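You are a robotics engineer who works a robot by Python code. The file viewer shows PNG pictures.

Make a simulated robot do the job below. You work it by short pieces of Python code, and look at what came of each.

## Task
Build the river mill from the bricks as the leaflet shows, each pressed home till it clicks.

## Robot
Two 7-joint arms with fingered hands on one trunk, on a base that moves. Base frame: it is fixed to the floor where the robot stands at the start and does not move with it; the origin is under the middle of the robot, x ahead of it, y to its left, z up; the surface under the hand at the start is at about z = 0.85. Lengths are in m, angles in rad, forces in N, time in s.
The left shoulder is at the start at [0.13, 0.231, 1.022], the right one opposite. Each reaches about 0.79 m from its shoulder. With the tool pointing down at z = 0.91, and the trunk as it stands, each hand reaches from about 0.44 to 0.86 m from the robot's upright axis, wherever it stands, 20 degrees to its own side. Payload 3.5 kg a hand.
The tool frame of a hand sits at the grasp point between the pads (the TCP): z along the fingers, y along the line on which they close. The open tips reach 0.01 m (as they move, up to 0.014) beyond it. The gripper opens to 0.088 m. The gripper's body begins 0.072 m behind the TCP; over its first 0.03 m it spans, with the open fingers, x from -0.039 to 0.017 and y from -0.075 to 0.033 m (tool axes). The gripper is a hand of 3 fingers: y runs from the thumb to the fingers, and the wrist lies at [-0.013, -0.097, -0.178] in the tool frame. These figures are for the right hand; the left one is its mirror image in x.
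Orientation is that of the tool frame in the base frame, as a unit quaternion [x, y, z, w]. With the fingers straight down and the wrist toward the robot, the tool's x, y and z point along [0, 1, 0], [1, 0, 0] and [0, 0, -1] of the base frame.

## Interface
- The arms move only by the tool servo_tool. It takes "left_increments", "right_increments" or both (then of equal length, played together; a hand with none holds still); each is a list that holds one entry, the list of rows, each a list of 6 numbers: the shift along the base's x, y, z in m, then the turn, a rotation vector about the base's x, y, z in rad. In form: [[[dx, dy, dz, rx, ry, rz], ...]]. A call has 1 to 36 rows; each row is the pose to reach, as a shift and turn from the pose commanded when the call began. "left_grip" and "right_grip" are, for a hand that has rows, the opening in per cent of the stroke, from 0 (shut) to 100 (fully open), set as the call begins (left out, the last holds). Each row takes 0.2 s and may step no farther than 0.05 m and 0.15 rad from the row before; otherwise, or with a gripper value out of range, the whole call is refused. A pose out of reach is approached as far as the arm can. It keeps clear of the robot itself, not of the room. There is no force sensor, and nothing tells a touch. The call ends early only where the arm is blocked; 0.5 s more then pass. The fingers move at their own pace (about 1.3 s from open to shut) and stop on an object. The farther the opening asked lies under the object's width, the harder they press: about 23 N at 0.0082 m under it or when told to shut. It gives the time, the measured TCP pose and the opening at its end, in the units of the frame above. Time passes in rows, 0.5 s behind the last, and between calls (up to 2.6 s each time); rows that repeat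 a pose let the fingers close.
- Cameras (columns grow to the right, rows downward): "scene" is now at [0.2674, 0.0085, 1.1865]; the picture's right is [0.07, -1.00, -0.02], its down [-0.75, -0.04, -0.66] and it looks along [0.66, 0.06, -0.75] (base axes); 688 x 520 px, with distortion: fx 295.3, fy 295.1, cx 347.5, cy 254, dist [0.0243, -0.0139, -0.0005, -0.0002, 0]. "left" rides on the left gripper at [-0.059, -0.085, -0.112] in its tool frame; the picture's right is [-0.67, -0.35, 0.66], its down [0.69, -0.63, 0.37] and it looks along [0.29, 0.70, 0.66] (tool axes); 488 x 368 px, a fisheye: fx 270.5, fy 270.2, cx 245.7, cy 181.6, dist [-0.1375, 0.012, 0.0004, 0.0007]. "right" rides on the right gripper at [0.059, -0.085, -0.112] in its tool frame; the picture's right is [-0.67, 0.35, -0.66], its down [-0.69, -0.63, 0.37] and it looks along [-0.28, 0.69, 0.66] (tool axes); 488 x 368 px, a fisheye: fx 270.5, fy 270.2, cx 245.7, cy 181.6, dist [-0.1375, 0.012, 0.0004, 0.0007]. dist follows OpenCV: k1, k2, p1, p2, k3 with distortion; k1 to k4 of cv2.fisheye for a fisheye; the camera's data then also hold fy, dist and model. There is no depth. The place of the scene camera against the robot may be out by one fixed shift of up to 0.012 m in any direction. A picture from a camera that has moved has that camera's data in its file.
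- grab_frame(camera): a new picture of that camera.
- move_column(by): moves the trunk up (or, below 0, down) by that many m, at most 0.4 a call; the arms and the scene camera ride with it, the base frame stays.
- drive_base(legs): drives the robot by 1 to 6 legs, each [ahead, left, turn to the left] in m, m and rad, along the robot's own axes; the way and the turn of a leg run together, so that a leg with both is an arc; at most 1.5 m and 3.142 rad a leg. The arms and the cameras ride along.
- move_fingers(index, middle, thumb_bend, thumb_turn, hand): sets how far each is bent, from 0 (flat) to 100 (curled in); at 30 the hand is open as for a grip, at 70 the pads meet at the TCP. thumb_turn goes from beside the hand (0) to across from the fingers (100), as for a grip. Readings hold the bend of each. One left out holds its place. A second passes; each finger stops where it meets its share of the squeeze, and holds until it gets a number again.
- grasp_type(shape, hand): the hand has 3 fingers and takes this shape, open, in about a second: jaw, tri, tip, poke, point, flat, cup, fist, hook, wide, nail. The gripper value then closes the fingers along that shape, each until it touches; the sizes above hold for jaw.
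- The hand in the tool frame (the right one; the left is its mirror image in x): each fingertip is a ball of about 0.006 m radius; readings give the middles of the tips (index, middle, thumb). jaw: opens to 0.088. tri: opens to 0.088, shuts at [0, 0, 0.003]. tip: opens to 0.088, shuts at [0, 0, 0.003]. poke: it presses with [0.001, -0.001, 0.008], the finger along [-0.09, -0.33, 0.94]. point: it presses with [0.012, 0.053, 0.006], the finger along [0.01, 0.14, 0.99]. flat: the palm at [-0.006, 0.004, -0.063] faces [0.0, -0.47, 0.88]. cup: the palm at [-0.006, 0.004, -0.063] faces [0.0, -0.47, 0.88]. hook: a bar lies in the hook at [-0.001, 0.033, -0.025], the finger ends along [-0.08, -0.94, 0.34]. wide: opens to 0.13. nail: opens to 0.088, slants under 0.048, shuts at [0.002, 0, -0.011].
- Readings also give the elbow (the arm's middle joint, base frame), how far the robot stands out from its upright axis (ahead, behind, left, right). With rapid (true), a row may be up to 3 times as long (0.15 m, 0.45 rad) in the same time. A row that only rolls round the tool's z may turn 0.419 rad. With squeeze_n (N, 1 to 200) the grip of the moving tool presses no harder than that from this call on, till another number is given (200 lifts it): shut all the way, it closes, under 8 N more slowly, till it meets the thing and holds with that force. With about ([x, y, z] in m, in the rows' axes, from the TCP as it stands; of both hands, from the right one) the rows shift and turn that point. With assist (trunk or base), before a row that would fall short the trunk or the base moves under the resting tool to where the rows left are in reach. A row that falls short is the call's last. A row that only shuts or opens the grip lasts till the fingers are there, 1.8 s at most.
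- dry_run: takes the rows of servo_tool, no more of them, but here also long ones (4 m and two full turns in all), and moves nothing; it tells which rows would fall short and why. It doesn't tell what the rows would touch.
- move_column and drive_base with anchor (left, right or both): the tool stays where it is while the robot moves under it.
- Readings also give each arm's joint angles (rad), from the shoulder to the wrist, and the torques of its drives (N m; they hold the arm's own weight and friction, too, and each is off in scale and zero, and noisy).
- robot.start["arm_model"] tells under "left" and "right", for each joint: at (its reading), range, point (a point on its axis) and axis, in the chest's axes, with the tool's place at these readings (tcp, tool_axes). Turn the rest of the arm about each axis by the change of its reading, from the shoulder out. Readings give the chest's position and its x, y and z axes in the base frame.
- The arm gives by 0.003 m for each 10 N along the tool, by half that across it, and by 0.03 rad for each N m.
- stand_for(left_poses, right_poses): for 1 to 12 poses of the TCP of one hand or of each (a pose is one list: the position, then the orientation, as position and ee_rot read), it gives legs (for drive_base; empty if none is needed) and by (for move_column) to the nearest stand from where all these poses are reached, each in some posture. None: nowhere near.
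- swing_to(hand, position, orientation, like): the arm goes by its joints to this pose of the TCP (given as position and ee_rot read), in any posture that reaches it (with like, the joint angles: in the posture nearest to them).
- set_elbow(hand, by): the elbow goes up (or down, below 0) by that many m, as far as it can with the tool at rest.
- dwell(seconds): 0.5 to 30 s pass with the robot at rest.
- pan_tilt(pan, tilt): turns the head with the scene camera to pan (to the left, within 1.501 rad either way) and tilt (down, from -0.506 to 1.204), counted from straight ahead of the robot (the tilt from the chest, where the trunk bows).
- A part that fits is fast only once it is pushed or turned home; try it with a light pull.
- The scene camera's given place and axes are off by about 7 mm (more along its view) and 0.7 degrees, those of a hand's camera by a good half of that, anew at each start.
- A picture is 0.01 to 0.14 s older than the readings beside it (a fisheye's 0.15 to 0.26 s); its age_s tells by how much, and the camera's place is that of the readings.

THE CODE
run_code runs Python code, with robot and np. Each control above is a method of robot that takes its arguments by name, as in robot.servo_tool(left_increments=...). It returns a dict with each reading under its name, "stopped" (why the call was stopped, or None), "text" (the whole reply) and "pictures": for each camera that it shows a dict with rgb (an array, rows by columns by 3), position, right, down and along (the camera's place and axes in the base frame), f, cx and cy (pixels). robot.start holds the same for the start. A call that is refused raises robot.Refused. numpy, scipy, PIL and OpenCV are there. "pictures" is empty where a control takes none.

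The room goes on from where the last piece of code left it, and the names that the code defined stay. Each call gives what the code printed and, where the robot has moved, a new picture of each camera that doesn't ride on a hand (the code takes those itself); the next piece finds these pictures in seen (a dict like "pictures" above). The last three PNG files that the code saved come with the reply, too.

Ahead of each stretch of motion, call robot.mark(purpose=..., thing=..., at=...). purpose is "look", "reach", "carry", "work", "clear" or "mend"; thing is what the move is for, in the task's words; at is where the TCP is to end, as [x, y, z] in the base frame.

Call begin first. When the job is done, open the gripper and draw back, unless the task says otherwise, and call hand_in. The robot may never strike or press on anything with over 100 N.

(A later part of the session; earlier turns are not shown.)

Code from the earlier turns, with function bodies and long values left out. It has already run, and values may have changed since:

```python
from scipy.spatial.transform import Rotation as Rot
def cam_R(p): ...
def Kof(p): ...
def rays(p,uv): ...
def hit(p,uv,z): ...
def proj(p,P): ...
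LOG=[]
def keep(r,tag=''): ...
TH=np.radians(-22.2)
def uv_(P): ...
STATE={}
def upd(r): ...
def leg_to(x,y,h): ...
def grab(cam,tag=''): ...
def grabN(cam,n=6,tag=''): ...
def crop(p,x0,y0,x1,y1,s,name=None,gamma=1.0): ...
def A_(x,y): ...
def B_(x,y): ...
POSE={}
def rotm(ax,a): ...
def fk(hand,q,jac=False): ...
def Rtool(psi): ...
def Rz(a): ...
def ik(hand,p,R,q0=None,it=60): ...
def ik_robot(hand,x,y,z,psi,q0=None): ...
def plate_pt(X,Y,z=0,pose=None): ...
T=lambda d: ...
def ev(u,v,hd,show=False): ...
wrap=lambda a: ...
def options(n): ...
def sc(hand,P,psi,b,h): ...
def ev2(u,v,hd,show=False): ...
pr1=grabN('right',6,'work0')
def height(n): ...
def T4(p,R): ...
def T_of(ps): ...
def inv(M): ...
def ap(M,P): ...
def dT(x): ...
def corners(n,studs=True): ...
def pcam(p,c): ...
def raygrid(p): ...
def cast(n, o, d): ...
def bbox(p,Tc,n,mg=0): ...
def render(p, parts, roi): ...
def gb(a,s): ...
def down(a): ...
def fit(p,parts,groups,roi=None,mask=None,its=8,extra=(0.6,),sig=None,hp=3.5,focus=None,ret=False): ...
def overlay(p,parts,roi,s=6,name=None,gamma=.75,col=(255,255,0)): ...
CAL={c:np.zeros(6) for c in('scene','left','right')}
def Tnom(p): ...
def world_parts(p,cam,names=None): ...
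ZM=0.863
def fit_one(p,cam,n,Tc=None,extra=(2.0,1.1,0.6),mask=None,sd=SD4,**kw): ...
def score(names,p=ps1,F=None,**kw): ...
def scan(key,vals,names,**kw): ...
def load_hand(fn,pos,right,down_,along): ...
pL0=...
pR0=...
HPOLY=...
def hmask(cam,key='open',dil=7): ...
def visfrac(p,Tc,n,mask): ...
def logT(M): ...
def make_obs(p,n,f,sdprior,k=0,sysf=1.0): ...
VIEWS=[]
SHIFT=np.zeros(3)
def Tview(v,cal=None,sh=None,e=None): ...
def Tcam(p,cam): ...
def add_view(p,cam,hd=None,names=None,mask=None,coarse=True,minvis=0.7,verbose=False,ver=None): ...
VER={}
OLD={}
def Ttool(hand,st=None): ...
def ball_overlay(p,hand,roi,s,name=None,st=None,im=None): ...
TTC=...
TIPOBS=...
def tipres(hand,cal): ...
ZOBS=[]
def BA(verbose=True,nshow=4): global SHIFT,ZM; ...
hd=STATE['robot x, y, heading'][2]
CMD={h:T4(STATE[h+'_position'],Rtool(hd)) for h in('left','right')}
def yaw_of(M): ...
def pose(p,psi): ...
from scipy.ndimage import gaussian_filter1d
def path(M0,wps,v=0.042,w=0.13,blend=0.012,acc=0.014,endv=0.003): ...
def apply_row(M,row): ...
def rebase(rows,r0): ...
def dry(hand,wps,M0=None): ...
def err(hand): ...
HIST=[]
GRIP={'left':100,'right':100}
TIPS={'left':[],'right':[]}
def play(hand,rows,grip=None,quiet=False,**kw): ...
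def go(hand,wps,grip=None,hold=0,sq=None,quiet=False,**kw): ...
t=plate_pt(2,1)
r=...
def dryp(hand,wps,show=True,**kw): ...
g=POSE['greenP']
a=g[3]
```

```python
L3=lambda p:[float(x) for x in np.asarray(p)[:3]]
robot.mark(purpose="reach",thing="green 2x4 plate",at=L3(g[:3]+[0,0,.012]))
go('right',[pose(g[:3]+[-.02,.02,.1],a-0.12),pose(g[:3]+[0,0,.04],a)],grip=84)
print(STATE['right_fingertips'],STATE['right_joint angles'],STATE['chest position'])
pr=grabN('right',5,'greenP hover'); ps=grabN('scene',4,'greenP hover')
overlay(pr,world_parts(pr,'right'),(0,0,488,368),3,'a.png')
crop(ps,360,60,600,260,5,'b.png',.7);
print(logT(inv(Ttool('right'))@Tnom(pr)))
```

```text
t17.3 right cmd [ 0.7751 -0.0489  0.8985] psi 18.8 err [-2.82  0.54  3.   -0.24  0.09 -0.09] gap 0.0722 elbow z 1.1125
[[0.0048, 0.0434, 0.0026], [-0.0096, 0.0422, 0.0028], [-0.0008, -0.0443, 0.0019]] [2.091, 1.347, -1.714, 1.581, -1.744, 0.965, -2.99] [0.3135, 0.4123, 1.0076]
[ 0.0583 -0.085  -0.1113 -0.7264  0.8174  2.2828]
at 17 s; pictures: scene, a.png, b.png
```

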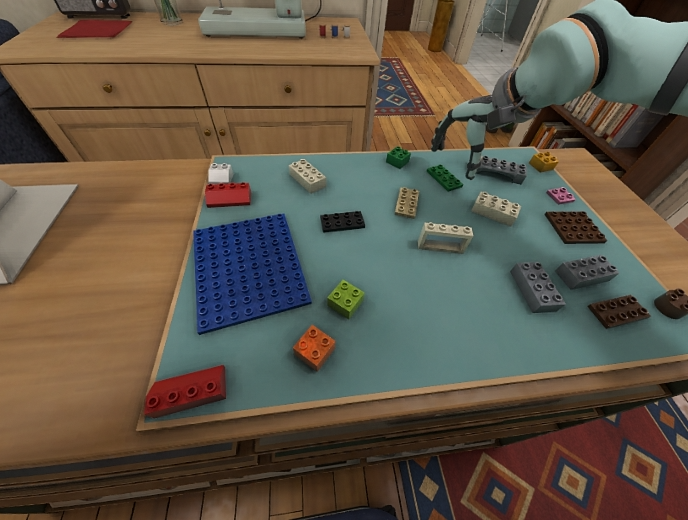

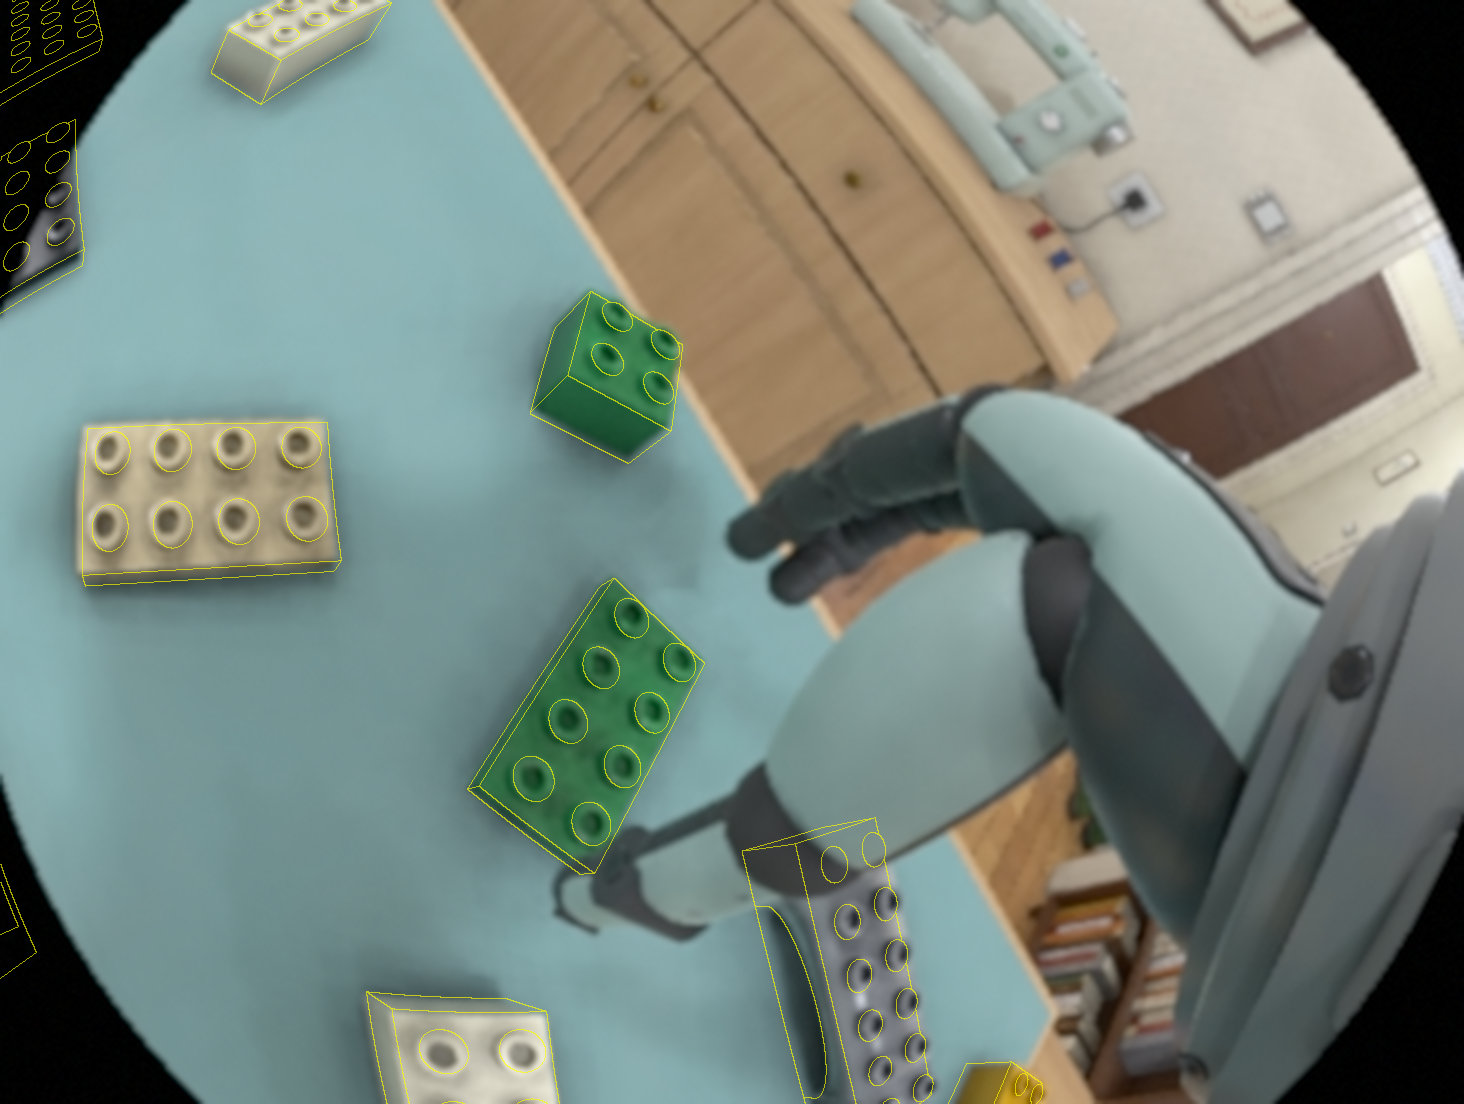

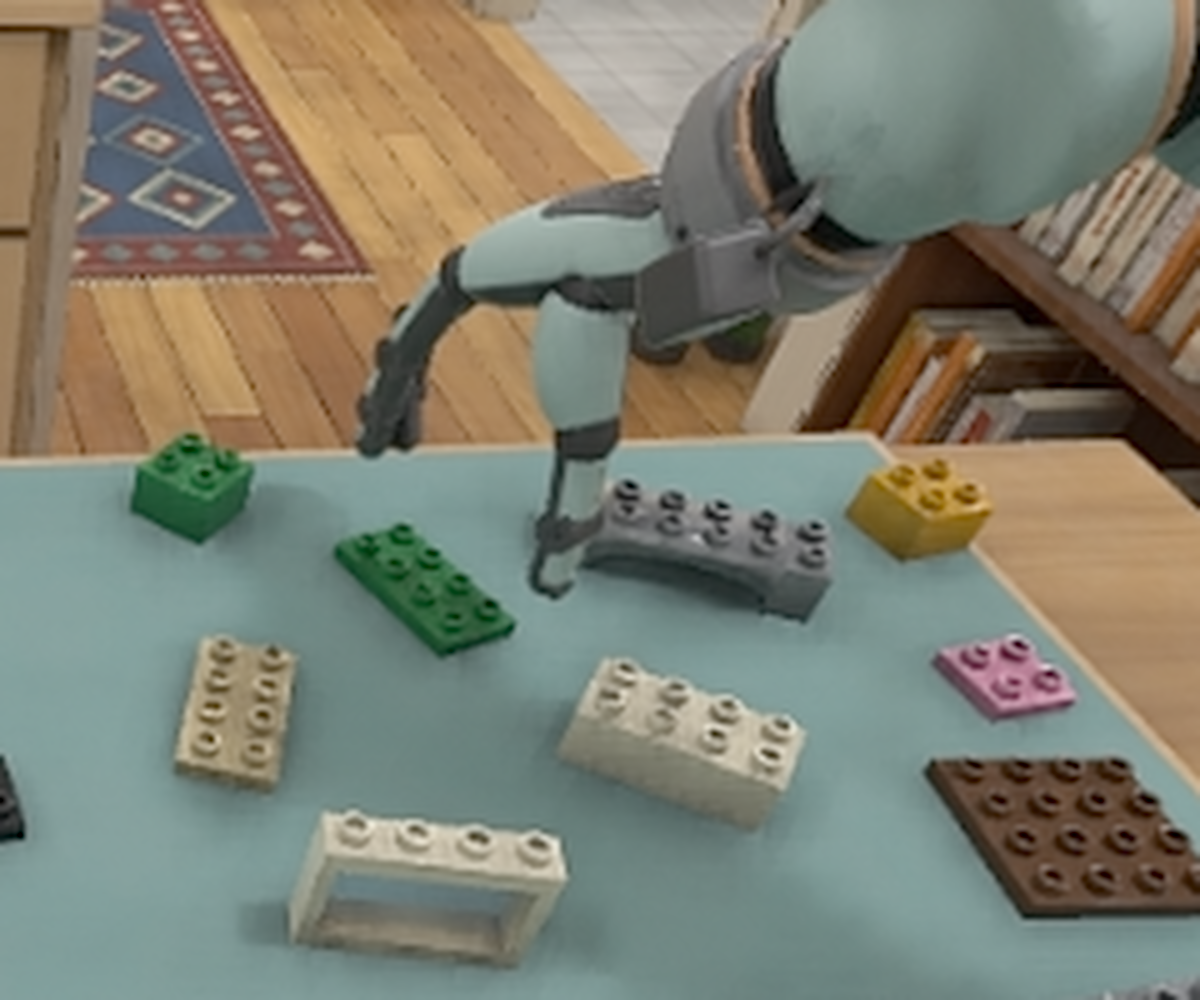

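```python
HPOLY['w72']=np.array([(725,535),(790,470),(850,425),(960,398),(1000,385),(1080,400),(1200,465),(1320,590),(1464,480),(1464,1104),(1180,1104),(1185,950),(1065,745),(880,865),(830,895),(750,905),(690,942),(640,925),(595,938),(550,910),(555,878),(595,862),(625,825),(725,792),(765,760),(810,665),(860,600),(800,605),(768,590),(770,555),(735,560)])/3
add_view(pr,'right',mask=hmask('right','w72'),coarse=False,minvis=0.5,verbose=True); add_view(ps,'scene',coarse=False,names=[n for n in POSE if n!='arch']); BA(nshow=2)
def tool_from_view(p,hand): return Tcam(p,hand)@inv(TTC[hand]@dT(CAL[hand]))
Mt=tool_from_view(pr,'right'); print('tool seen',Mt[:3,3],'read',STATE['right_position'],'cmd',CMD['right'][:3,3])
print('part in tool',ap(inv(Mt),POSE['greenP'][:3])*1e3,np.degrees(wrap(POSE['greenP'][3]-yaw_of(Mt))))
```

```text
green22 [-0.2  2.  -0.7 -0.2  0.1  0.5] 0.88
   greenP [-0.8  1.   2.   0.7 -0.1  0.2] 0.86
   tan [-1.2 -0.3  2.2 -0.6 -0.2  0.1] 0.89
   arch [-1.4 -1.6  4.1  1.8  0.9  0.9] 0.86
scene [ 1.86  8.91 -3.07 -0.28  0.14  0.14] +- [1.16 1.33 2.73 0.05 0.06 0.06]
left [ 2.94  1.93 -1.27 -0.25  0.36 -0.14] +- [0.66 0.65 1.25 0.1  0.1  0.08]
right [ 3.05 -0.14  2.25 -0.19 -0.02  0.09] +- [0.57 0.56 1.1  0.07 0.07 0.07]
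 view 8 right 4 e [-0.3   0.41  0.93 -0.03 -0.    0.07] chi med 0.4 []
 view 9 scene 19 e [-0.43  0.12 -0.11 -0.   -0.02  0.02] chi med 0.1 []
shift [6.58 5.95 2.83] ZM 0.8590 +- 0.0009
tool seen [ 0.7728 -0.0493  0.8997] read [0.7723, -0.0484, 0.9015] cmd [ 0.7751 -0.0489  0.8985]
part in tool [ 1.0267  1.9878 40.7326] 0.23821638630780997
at 17 s; pictures: none, as the robot has not moved
```

```python
g=POSE['greenP']; a=g[3]; GC={'right':np.array([-0.0015,-0.0007,0]),'left':np.array([0.0015,-0.0007,0])}
pt=g[:3]-Rtool(a)@GC['right']+[0.0012,0.0002,0.0105]
go('right',[pose(pt,a)])
print(STATE['right_fingertips'],STATE['right_joint angles'])
pr=grabN('right',5,'greenP low')
add_view(pr,'right',mask=hmask('right','w72'),coarse=False,minvis=0.5,verbose=True); BA(False,nshow=1)
Mt=tool_from_view(pr,'right'); print('tool seen',Mt[:3,3],'read',STATE['right_position'],'cmd',CMD['right'][:3,3])
print('part in tool',ap(inv(Mt),POSE['greenP'][:3])*1e3,np.degrees(wrap(POSE['greenP'][3]-yaw_of(Mt))))
im=overlay(pr,world_parts(pr,'right'),(140,130,330,340),6); ball_overlay(pr,'right',(140,130,330,340),6,'a.png',im=im);
```

```text
t19.1 right cmd [ 0.7768 -0.0469  0.8695] psi 18.9 err [-1.44 -1.47  2.4  -0.24  0.09 -0.16] gap 0.0722 elbow z 1.1007
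[[0.0048, 0.0434, 0.0026], [-0.0096, 0.0422, 0.0028], [-0.0008, -0.0443, 0.0019]] [2.032, 1.328, -1.717, 1.587, -1.777, 0.899, -2.934]
   green22 [ 2.6  3.6 -1.6  0.4  0.3  0.6] 0.94
   greenP [ 1.9 -1.4 -0.2 -0.4 -0.4 -0. ] 0.84
   tan [ 1.7 -0.   0.6 -0.3 -0.4 -0. ] 0.89
   arch [-1.2  0.7  1.6  0.8  0.4  0. ] 0.83
 view 10 right 4 e [-0.93  0.22 -0.59 -0.04 -0.06  0.04] chi med 0.6 []
shift [6.94 5.88 2.96] ZM 0.8591 +- 0.0008
tool seen [ 0.7752 -0.0473  0.8713] read [0.7754, -0.0484, 0.8719] cmd [ 0.7768 -0.0469  0.8695]
part in tool [-1.42    0.096  12.1485] 0.1744030539393271
at 19 s; pictures: scene, a.png
```

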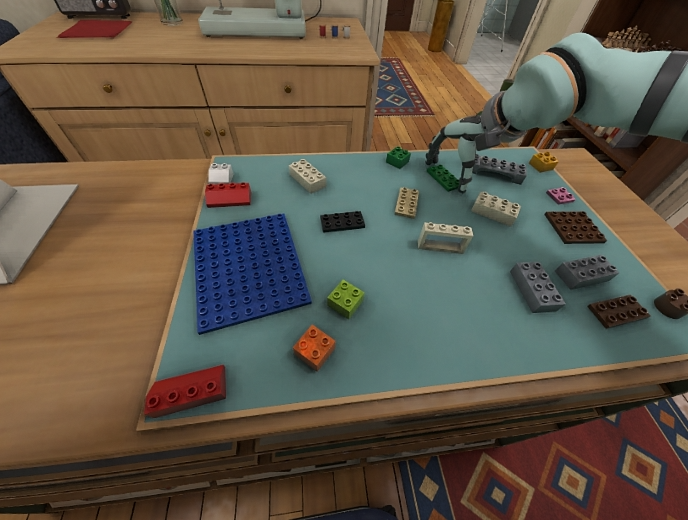

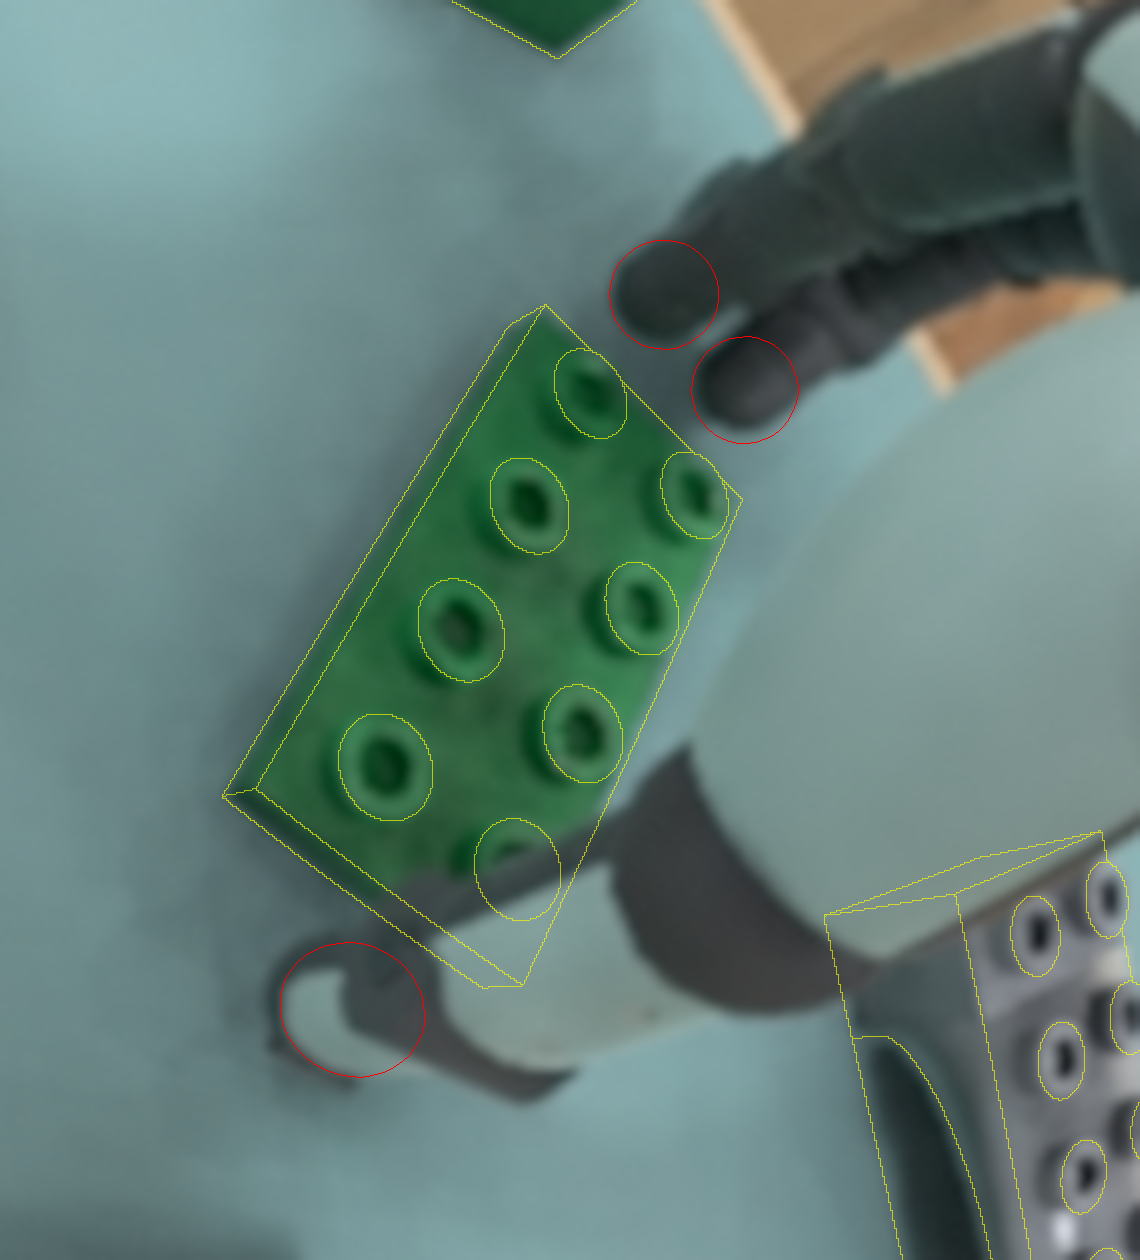

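```python
def shift(hand,d,dyaw=0): return T4(CMD[hand][:3,3]+np.array(d),Rz(dyaw)@CMD[hand][:3,:3])
print(STATE['right_joint torques'])
go('right',[shift('right',Rtool(a)@[0,0.0006,0.0036])]); print(STATE['right_fingertips'],STATE['right_joint torques'])
play('right',np.zeros((1,6)),grip=0,squeeze_n=12); print(STATE['right_fingertips'],STATE['right_joint torques'],STATE['right_bend'])
pr=grabN('right',5,'greenP grip')
im=overlay(pr,world_parts(pr,'right'),(140,130,330,340),6); ball_overlay(pr,'right',(140,130,330,340),6,'a.png',im=im);
f=fit_one(pr,'right','greenP',mask=hmask('right','w72',11),sd=[.004]*3+[.1]*3,extra=(1.0,.6))
print(logT(TTC['right']@dT(CAL['right'])@f['parts'][0][1])[:3]*1e3,f['groups'][0]['x'],f['sd'],f['expl'])
```

```text
[14.39, 2.32, 8.01, -1.93, -0.12, -0.22, 0.04]
t19.8 right cmd [ 0.7774 -0.047   0.8659] psi 18.9 err [-0.94 -1.74  1.2  -0.24  0.09 -0.16] gap 0.0722 elbow z 1.0998
[[0.0048, 0.0434, 0.0026], [-0.0096, 0.0422, 0.0028], [-0.0008, -0.0443, 0.0019]] [13.99, 2.48, 7.87, -2.04, 0.02, -0.21, -0.08]
t20.9 right cmd [ 0.7774 -0.047   0.8659] psi 18.9 err [-1.64 -0.84  4.4  -0.16  0.   -0.16] gap 0.0481 elbow z 1.0988
[[0.0049, 0.0292, 0.0027], [-0.0087, 0.0314, 0.0036], [-0.0004, -0.031, 0.0011]] [10.46, 2.06, 4.45, -0.88, 0.22, 0.39, -0.03] [49.0, 47.0, 48.0, 99.0]
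[-1.3968 -0.6402 11.8292] [ 0.0016 -0.0002 -0.0017 -0.0067 -0.0079  0.0028] [[0.0002 0.0002 0.0003 0.0038 0.004  0.0018]] 0.8289900135699333
at 21 s; pictures: scene, a.png
```

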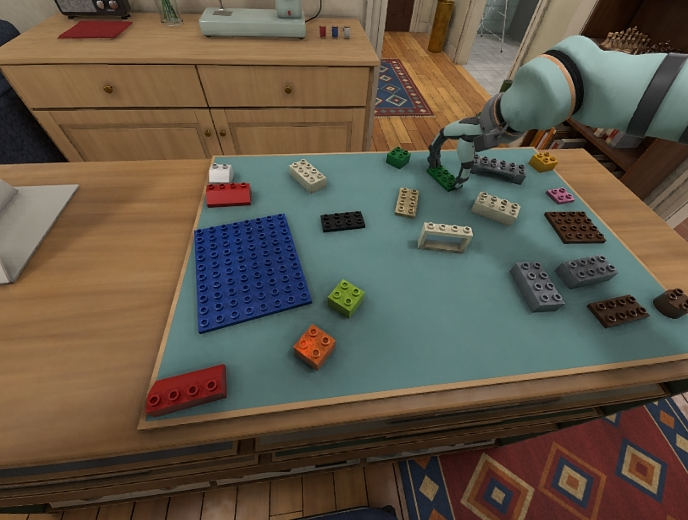

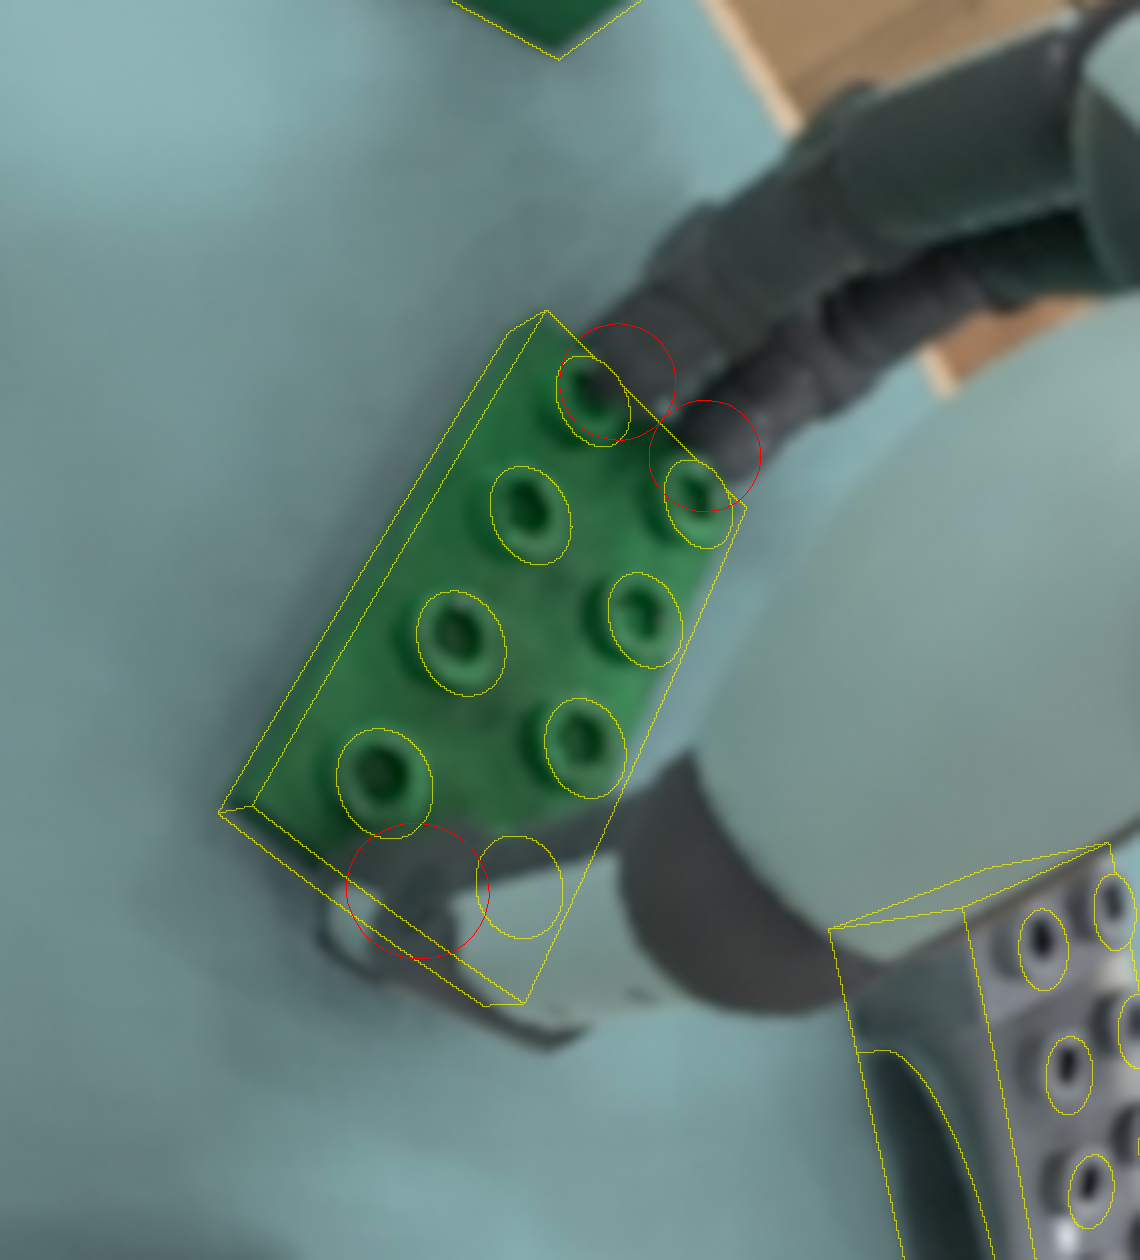

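```python
ps=grabN('scene',8,'greenP grip')
crop(ps,415,125,495,205,14,'a.png',.6); crop(pr,165,150,305,320,8,'b.png',.5);
print(STATE['right_fingertips'],STATE['right_finger_gap'])
```

```text
[[0.0049, 0.0292, 0.0027], [-0.0087, 0.0314, 0.0036], [-0.0004, -0.031, 0.0011]] 0.0481
at 21 s; pictures: a.png, b.png
```

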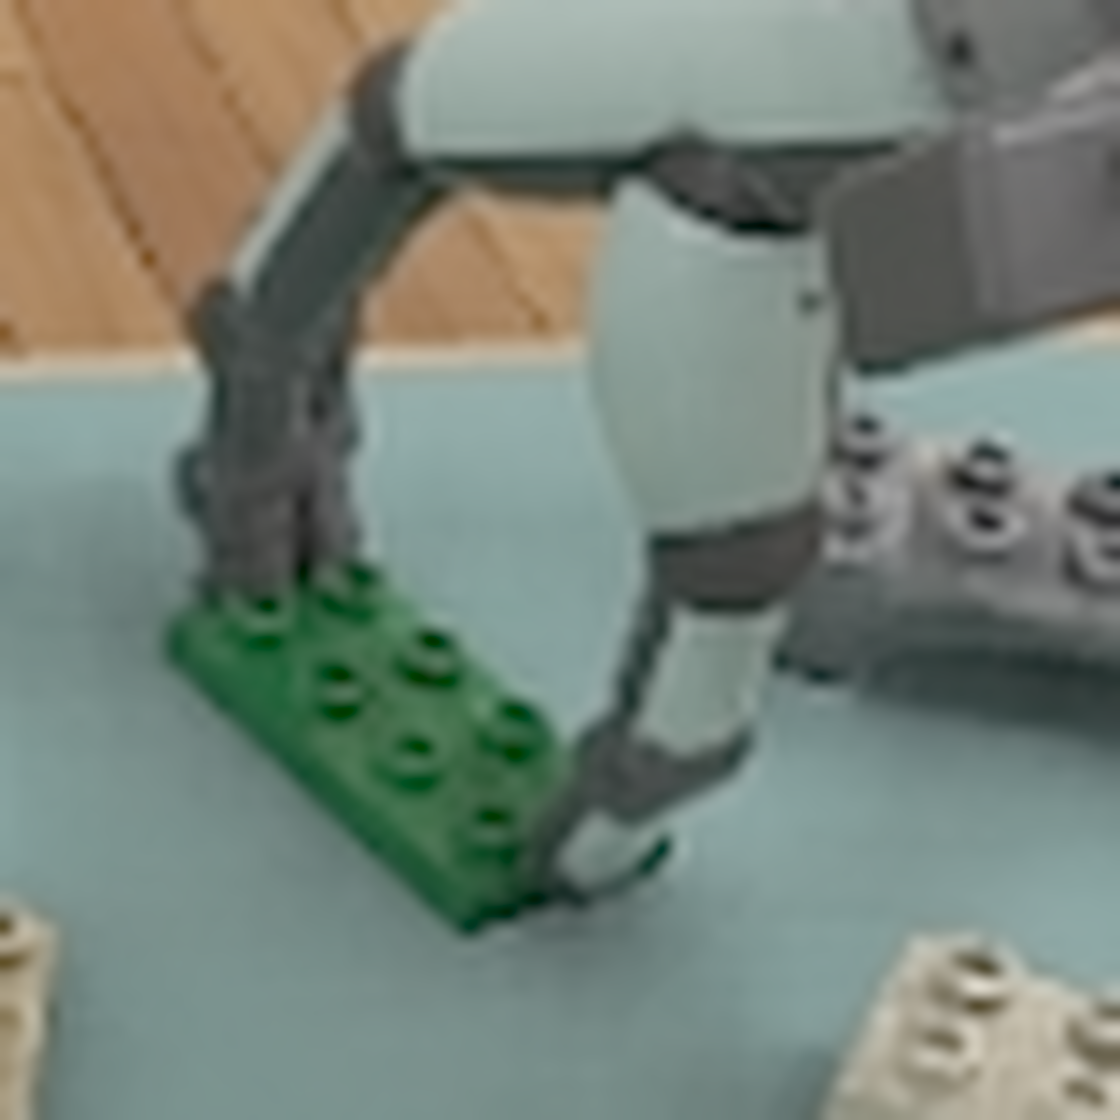

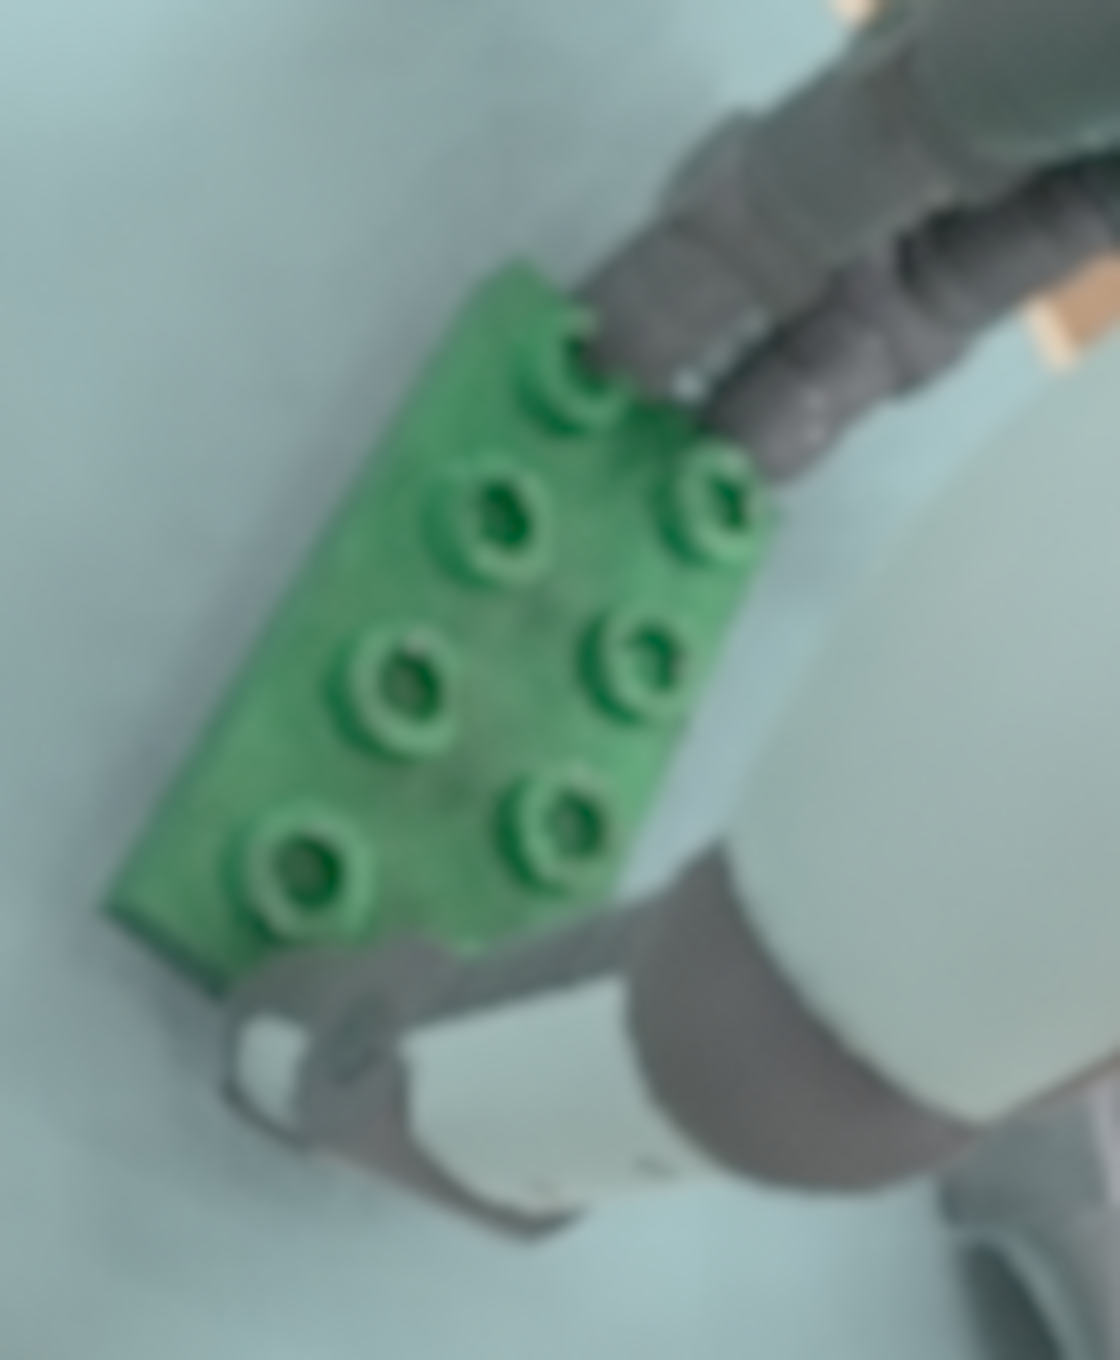

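```python
def wrench(hand,st0,st1=None):
    st1=st1 or STATE; q=np.array(st1[hand+'_joint angles']); _,_,J,_=fk(hand,q,True); Rc=np.array(st1['chest axes']).T
    dt=np.array(st1[hand+'_joint torques'])-np.array(st0[hand+'_joint torques']); w=1/np.array([.3,.3,.25,.2,.08,.08,.08])
    A=np.vstack([-(J[:3].T)*w[:,None],np.eye(3)/30]); return Rc@np.linalg.lstsq(A,np.r_[dt*w,0,0,0],rcond=None)[0]
ref=HIST[1][2]
print([wrench('right',ref,h[2]).round(1) for h in HIST[2:]])
robot.mark(purpose="mend",thing="green 2x4 plate",at=L3(CMD['right'][:3,3]))
play('right',np.zeros((1,6)),grip=82); print(STATE['right_fingertips'],wrench('right',ref))
go('right',[shift('right',[0,0,-0.0015])]); print(STATE['right_fingertips'],wrench('right',ref),STATE['right_joint torques'])
def part_in_tool(hand,n,Tc0=None,key='w72',N=4,sd=[.004]*3+[.1]*3,extra=(1.5,1.0,.6),p=None):
    p=p or grabN(hand,N,n); C=TTC[hand]@dT(CAL[hand])
    f=fit_one(p,hand,n,Tc=None if Tc0 is None else inv(C)@Tc0,mask=hmask(hand,key,9),sd=sd,extra=extra); M=C@f['parts'][0][1]
    print(n,'in tool mm',(M[:3,3]*1e3).round(2),'up axis deg',np.degrees(M[:2,2]).round(2),'x axis',np.degrees(np.arctan2(M[1,0],M[0,0])).round(2),f"expl {f['expl']:.2f}"); return M,p,f
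M,pr,f=part_in_tool('right','greenP')
im=overlay(pr,f['parts'],(140,130,330,340),6); ball_overlay(pr,'right',(140,130,330,340),6,'a.png',im=im);
```

```text
[array([0.2, 0. , 0.3]), array([ 1.2, -0. ,  7.3])]
t21.8 right cmd [ 0.7774 -0.047   0.8659] psi 18.9 err [-1.54 -1.44  1.6  -0.24  0.09 -0.16] gap 0.0723 elbow z 1.0988
[[0.0058, 0.041, 0.0039], [-0.0092, 0.0435, 0.0026], [-0.0002, -0.0434, 0.003]] [ 1.1957  0.1631 -0.2594]
t22.4 right cmd [ 0.7774 -0.047   0.8644] psi 18.9 err [-1.24 -1.34  2.7  -0.25 -0.07 -0.16] gap 0.0723 elbow z 1.097
[[0.0058, 0.041, 0.0039], [-0.0092, 0.0435, 0.0026], [-0.0002, -0.0434, 0.003]] [0.8492 0.1245 1.957 ] [13.26, 2.36, 6.91, -1.62, -0.04, 0.03, 0.02]
greenP in tool mm [-1.08 -1.72  9.24] up axis deg [ 0.81 -0.56] x axis 89.37 expl 0.84
at 22 s; pictures: scene, a.png
```

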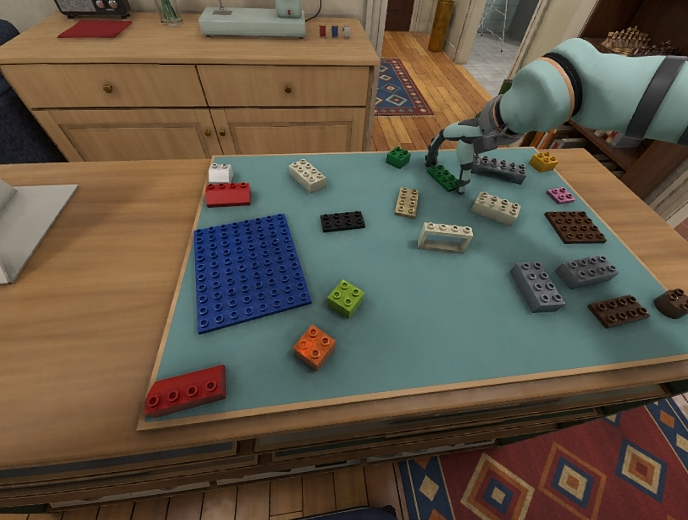

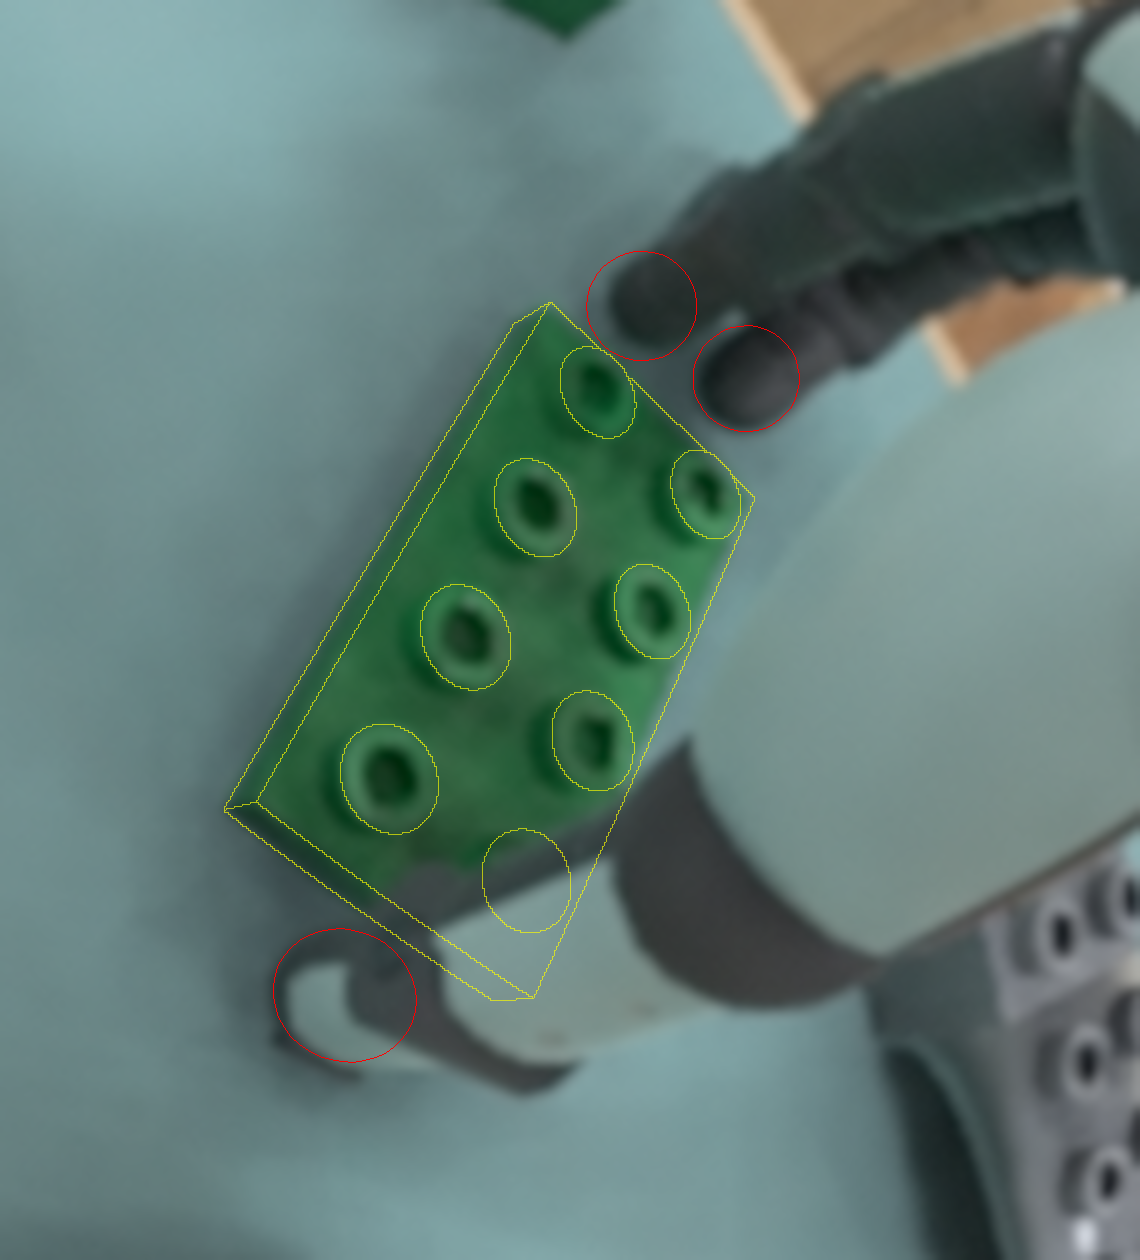

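```python
robot.mark(purpose="reach",thing="green 2x4 plate",at=L3(CMD['right'][:3,3]))
play('right',np.zeros((1,6)),grip=69,squeeze_n=7); print(STATE['right_fingertips'],wrench('right',ref),STATE['right_bend'])
M,pr,f=part_in_tool('right','greenP')
im=overlay(pr,f['parts'],(140,130,330,340),6); ball_overlay(pr,'right',(140,130,330,340),6,'a.png',im=im);
```

```text
t23.1 right cmd [ 0.7774 -0.047   0.8644] psi 18.9 err [-1.24 -1.34  2.9  -0.25 -0.07 -0.16] gap 0.0644 elbow z 1.097
[[0.005, 0.036, 0.0037], [-0.0089, 0.0374, 0.0028], [-0.0005, -0.0364, 0.0029]] [0.62   0.0888 4.0516] [42.0, 41.0, 40.0, 99.0]
greenP in tool mm [-0.95 -1.2   8.71] up axis deg [ 0.3  -0.53] x axis 89.24 expl 0.85
at 23 s; pictures: scene, a.png
```

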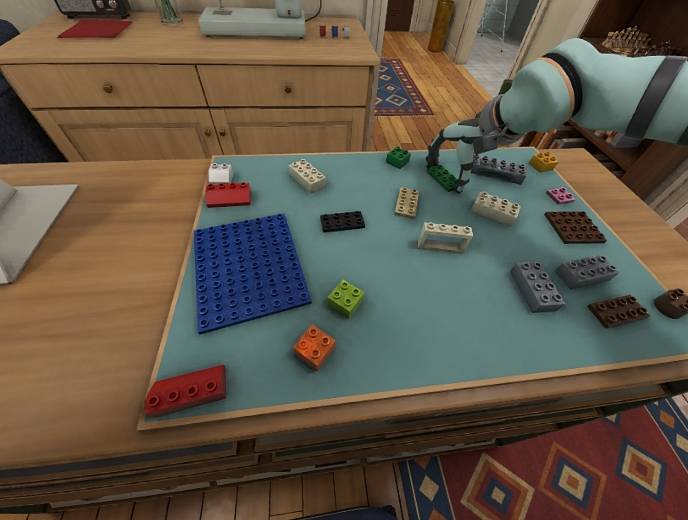

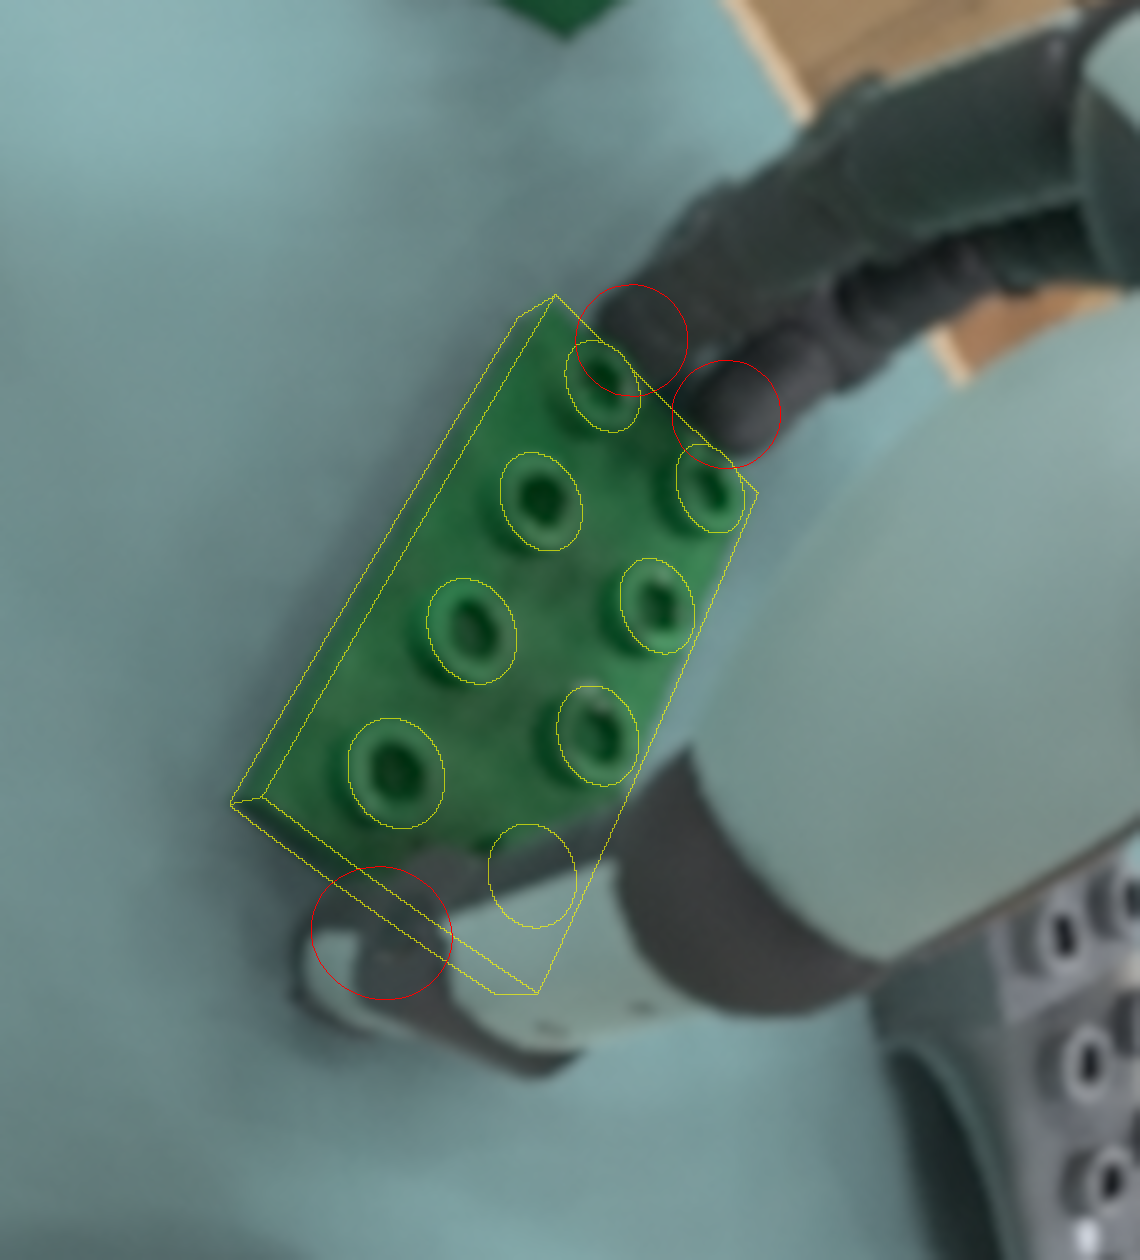

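```python
tp=plate_pt(2,1)
robot.mark(purpose="carry",thing="green 2x4 plate",at=L3(tp+[0,0,.009]))
go('right',[shift('right',[0,0,0.02])],v=0.008,acc=0.004); print(STATE['right_fingertips'],wrench('right',ref),STATE['right_bend'])
M,pr,f=part_in_tool('right','greenP',M)
im=overlay(pr,f['parts'],(140,130,330,340),6); ball_overlay(pr,'right',(140,130,330,340),6,'a.png',im=im);
```

```text
t24.5 right cmd [ 0.7774 -0.047   0.8844] psi 18.9 err [-2.54 -1.94  2.9  -0.24  0.25 -0.16] gap 0.0607 elbow z 1.105
[[0.0052, 0.0358, 0.003], [-0.0089, 0.0362, 0.002], [-0.0005, -0.0364, 0.0029]] [ 0.1387  0.3569 -0.6442] [43.0, 43.0, 42.0, 99.0]
greenP in tool mm [-1.4  -0.31  5.82] up axis deg [8.06 0.66] x axis 90.83 expl 0.10
at 25 s; pictures: scene, a.png
```

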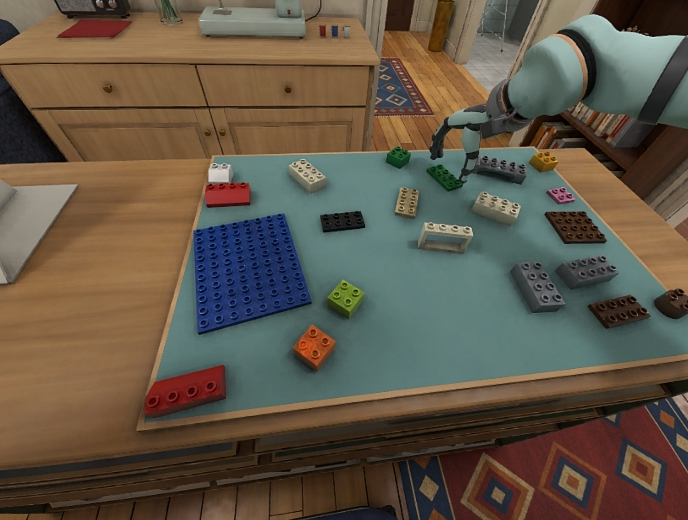

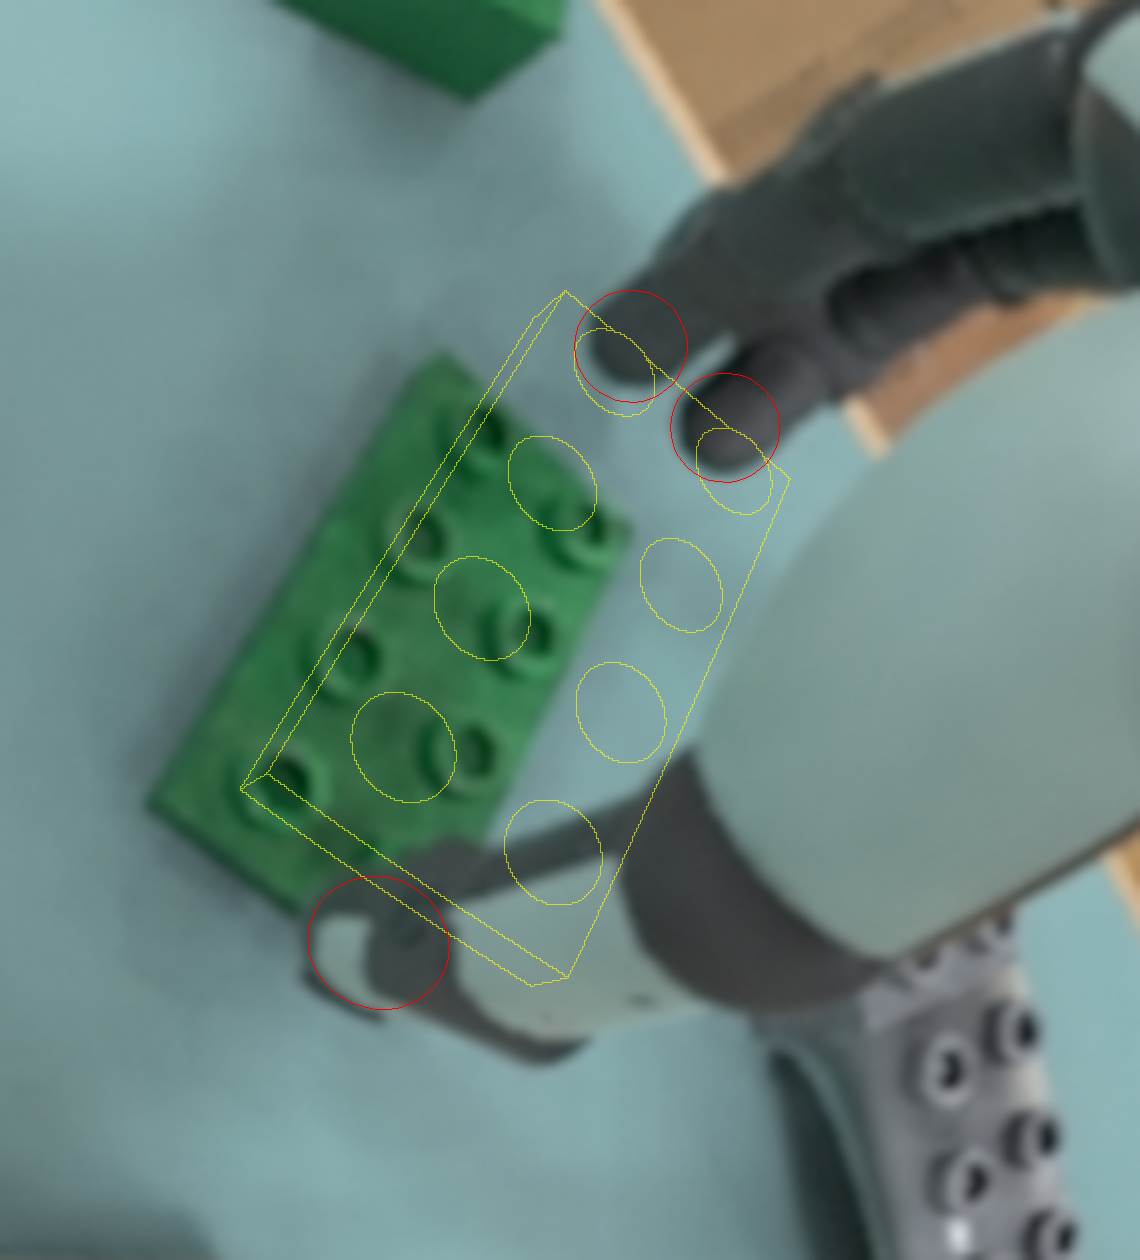

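```python
ps=grabN('scene',4,'after miss'); 
OLD['greenP']=POSE['greenP'].copy(); VER['greenP']='1'
add_view(pr,'right',mask=hmask('right','w72',13),coarse=False,minvis=0.5,verbose=True); BA(False,nshow=1); print(POSE['greenP']-OLD['greenP'])
g=POSE['greenP']; a=g[3]-np.pi/2
wp=[pose(g[:3]+[0,0,.045],a)]
dryp('right',wp+[pose(g[:3]+[0,0,.005],a)])
robot.mark(purpose="mend",thing="green 2x4 plate",at=L3(g[:3]+[0,0,.005]))
r=upd(robot.grasp_type(shape='nail',hand='right')); print(r['right_fingertips'],r['right_finger_gap'],r['t'])
go('right',wp,grip=48,w=0.145); print(STATE['right_fingertips'],STATE['right_bend'],STATE['right_joint angles'])
pr=grabN('right',5,'nail'); ps=grabN('scene',6,'nail')
im=overlay(pr,world_parts(pr,'right'),(120,110,360,350),5); ball_overlay(pr,'right',(120,110,360,350),5,'a.png',im=im);
crop(ps,400,95,500,205,10,'b.png',.6);
```

```text
green22 [ 0.7  3.  -1.3 -0.2  0.4  0. ] 0.91
   greenP [0.7 0.9 1.1 0.4 0.  0.4] 0.86
   tan [-0.2  0.6  1.7 -0.2 -0.4 -0.1] 0.89
   arch [-1.3 -1.4  2.9  1.3  0.4  0.1] 0.84
 view 11 right 4 e [-0.38  0.86  0.61  0.   -0.02  0.02] chi med 0.5 []
shift [7.05 5.99 3.09] ZM 0.8593 +- 0.0008
[0.0002 0.0003 0.     0.0072]
17 rows: every row is in reach
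[[0.0003, 0.048, 0.0017], [-0.0067, -0.0024, -0.0382], [0.0001, -0.0498, 0.0009]] 0.076 25.4
t28.9 right cmd [ 0.7754 -0.0484  0.9043] psi -70.7 err [-0.94 -1.05  2.26  0.24  0.34  0.06] gap 0.0421 elbow z 1.1434
[[-0.0006, 0.0267, -0.011], [-0.0075, -0.0032, -0.0406], [0.0002, -0.0275, -0.0106]] [59.0, 93.0, 38.0, 100.0] [2.281, 0.923, -1.965, 1.311, -2.22, 1.916, -1.765]
at 29 s; pictures: scene, a.png, b.png
```

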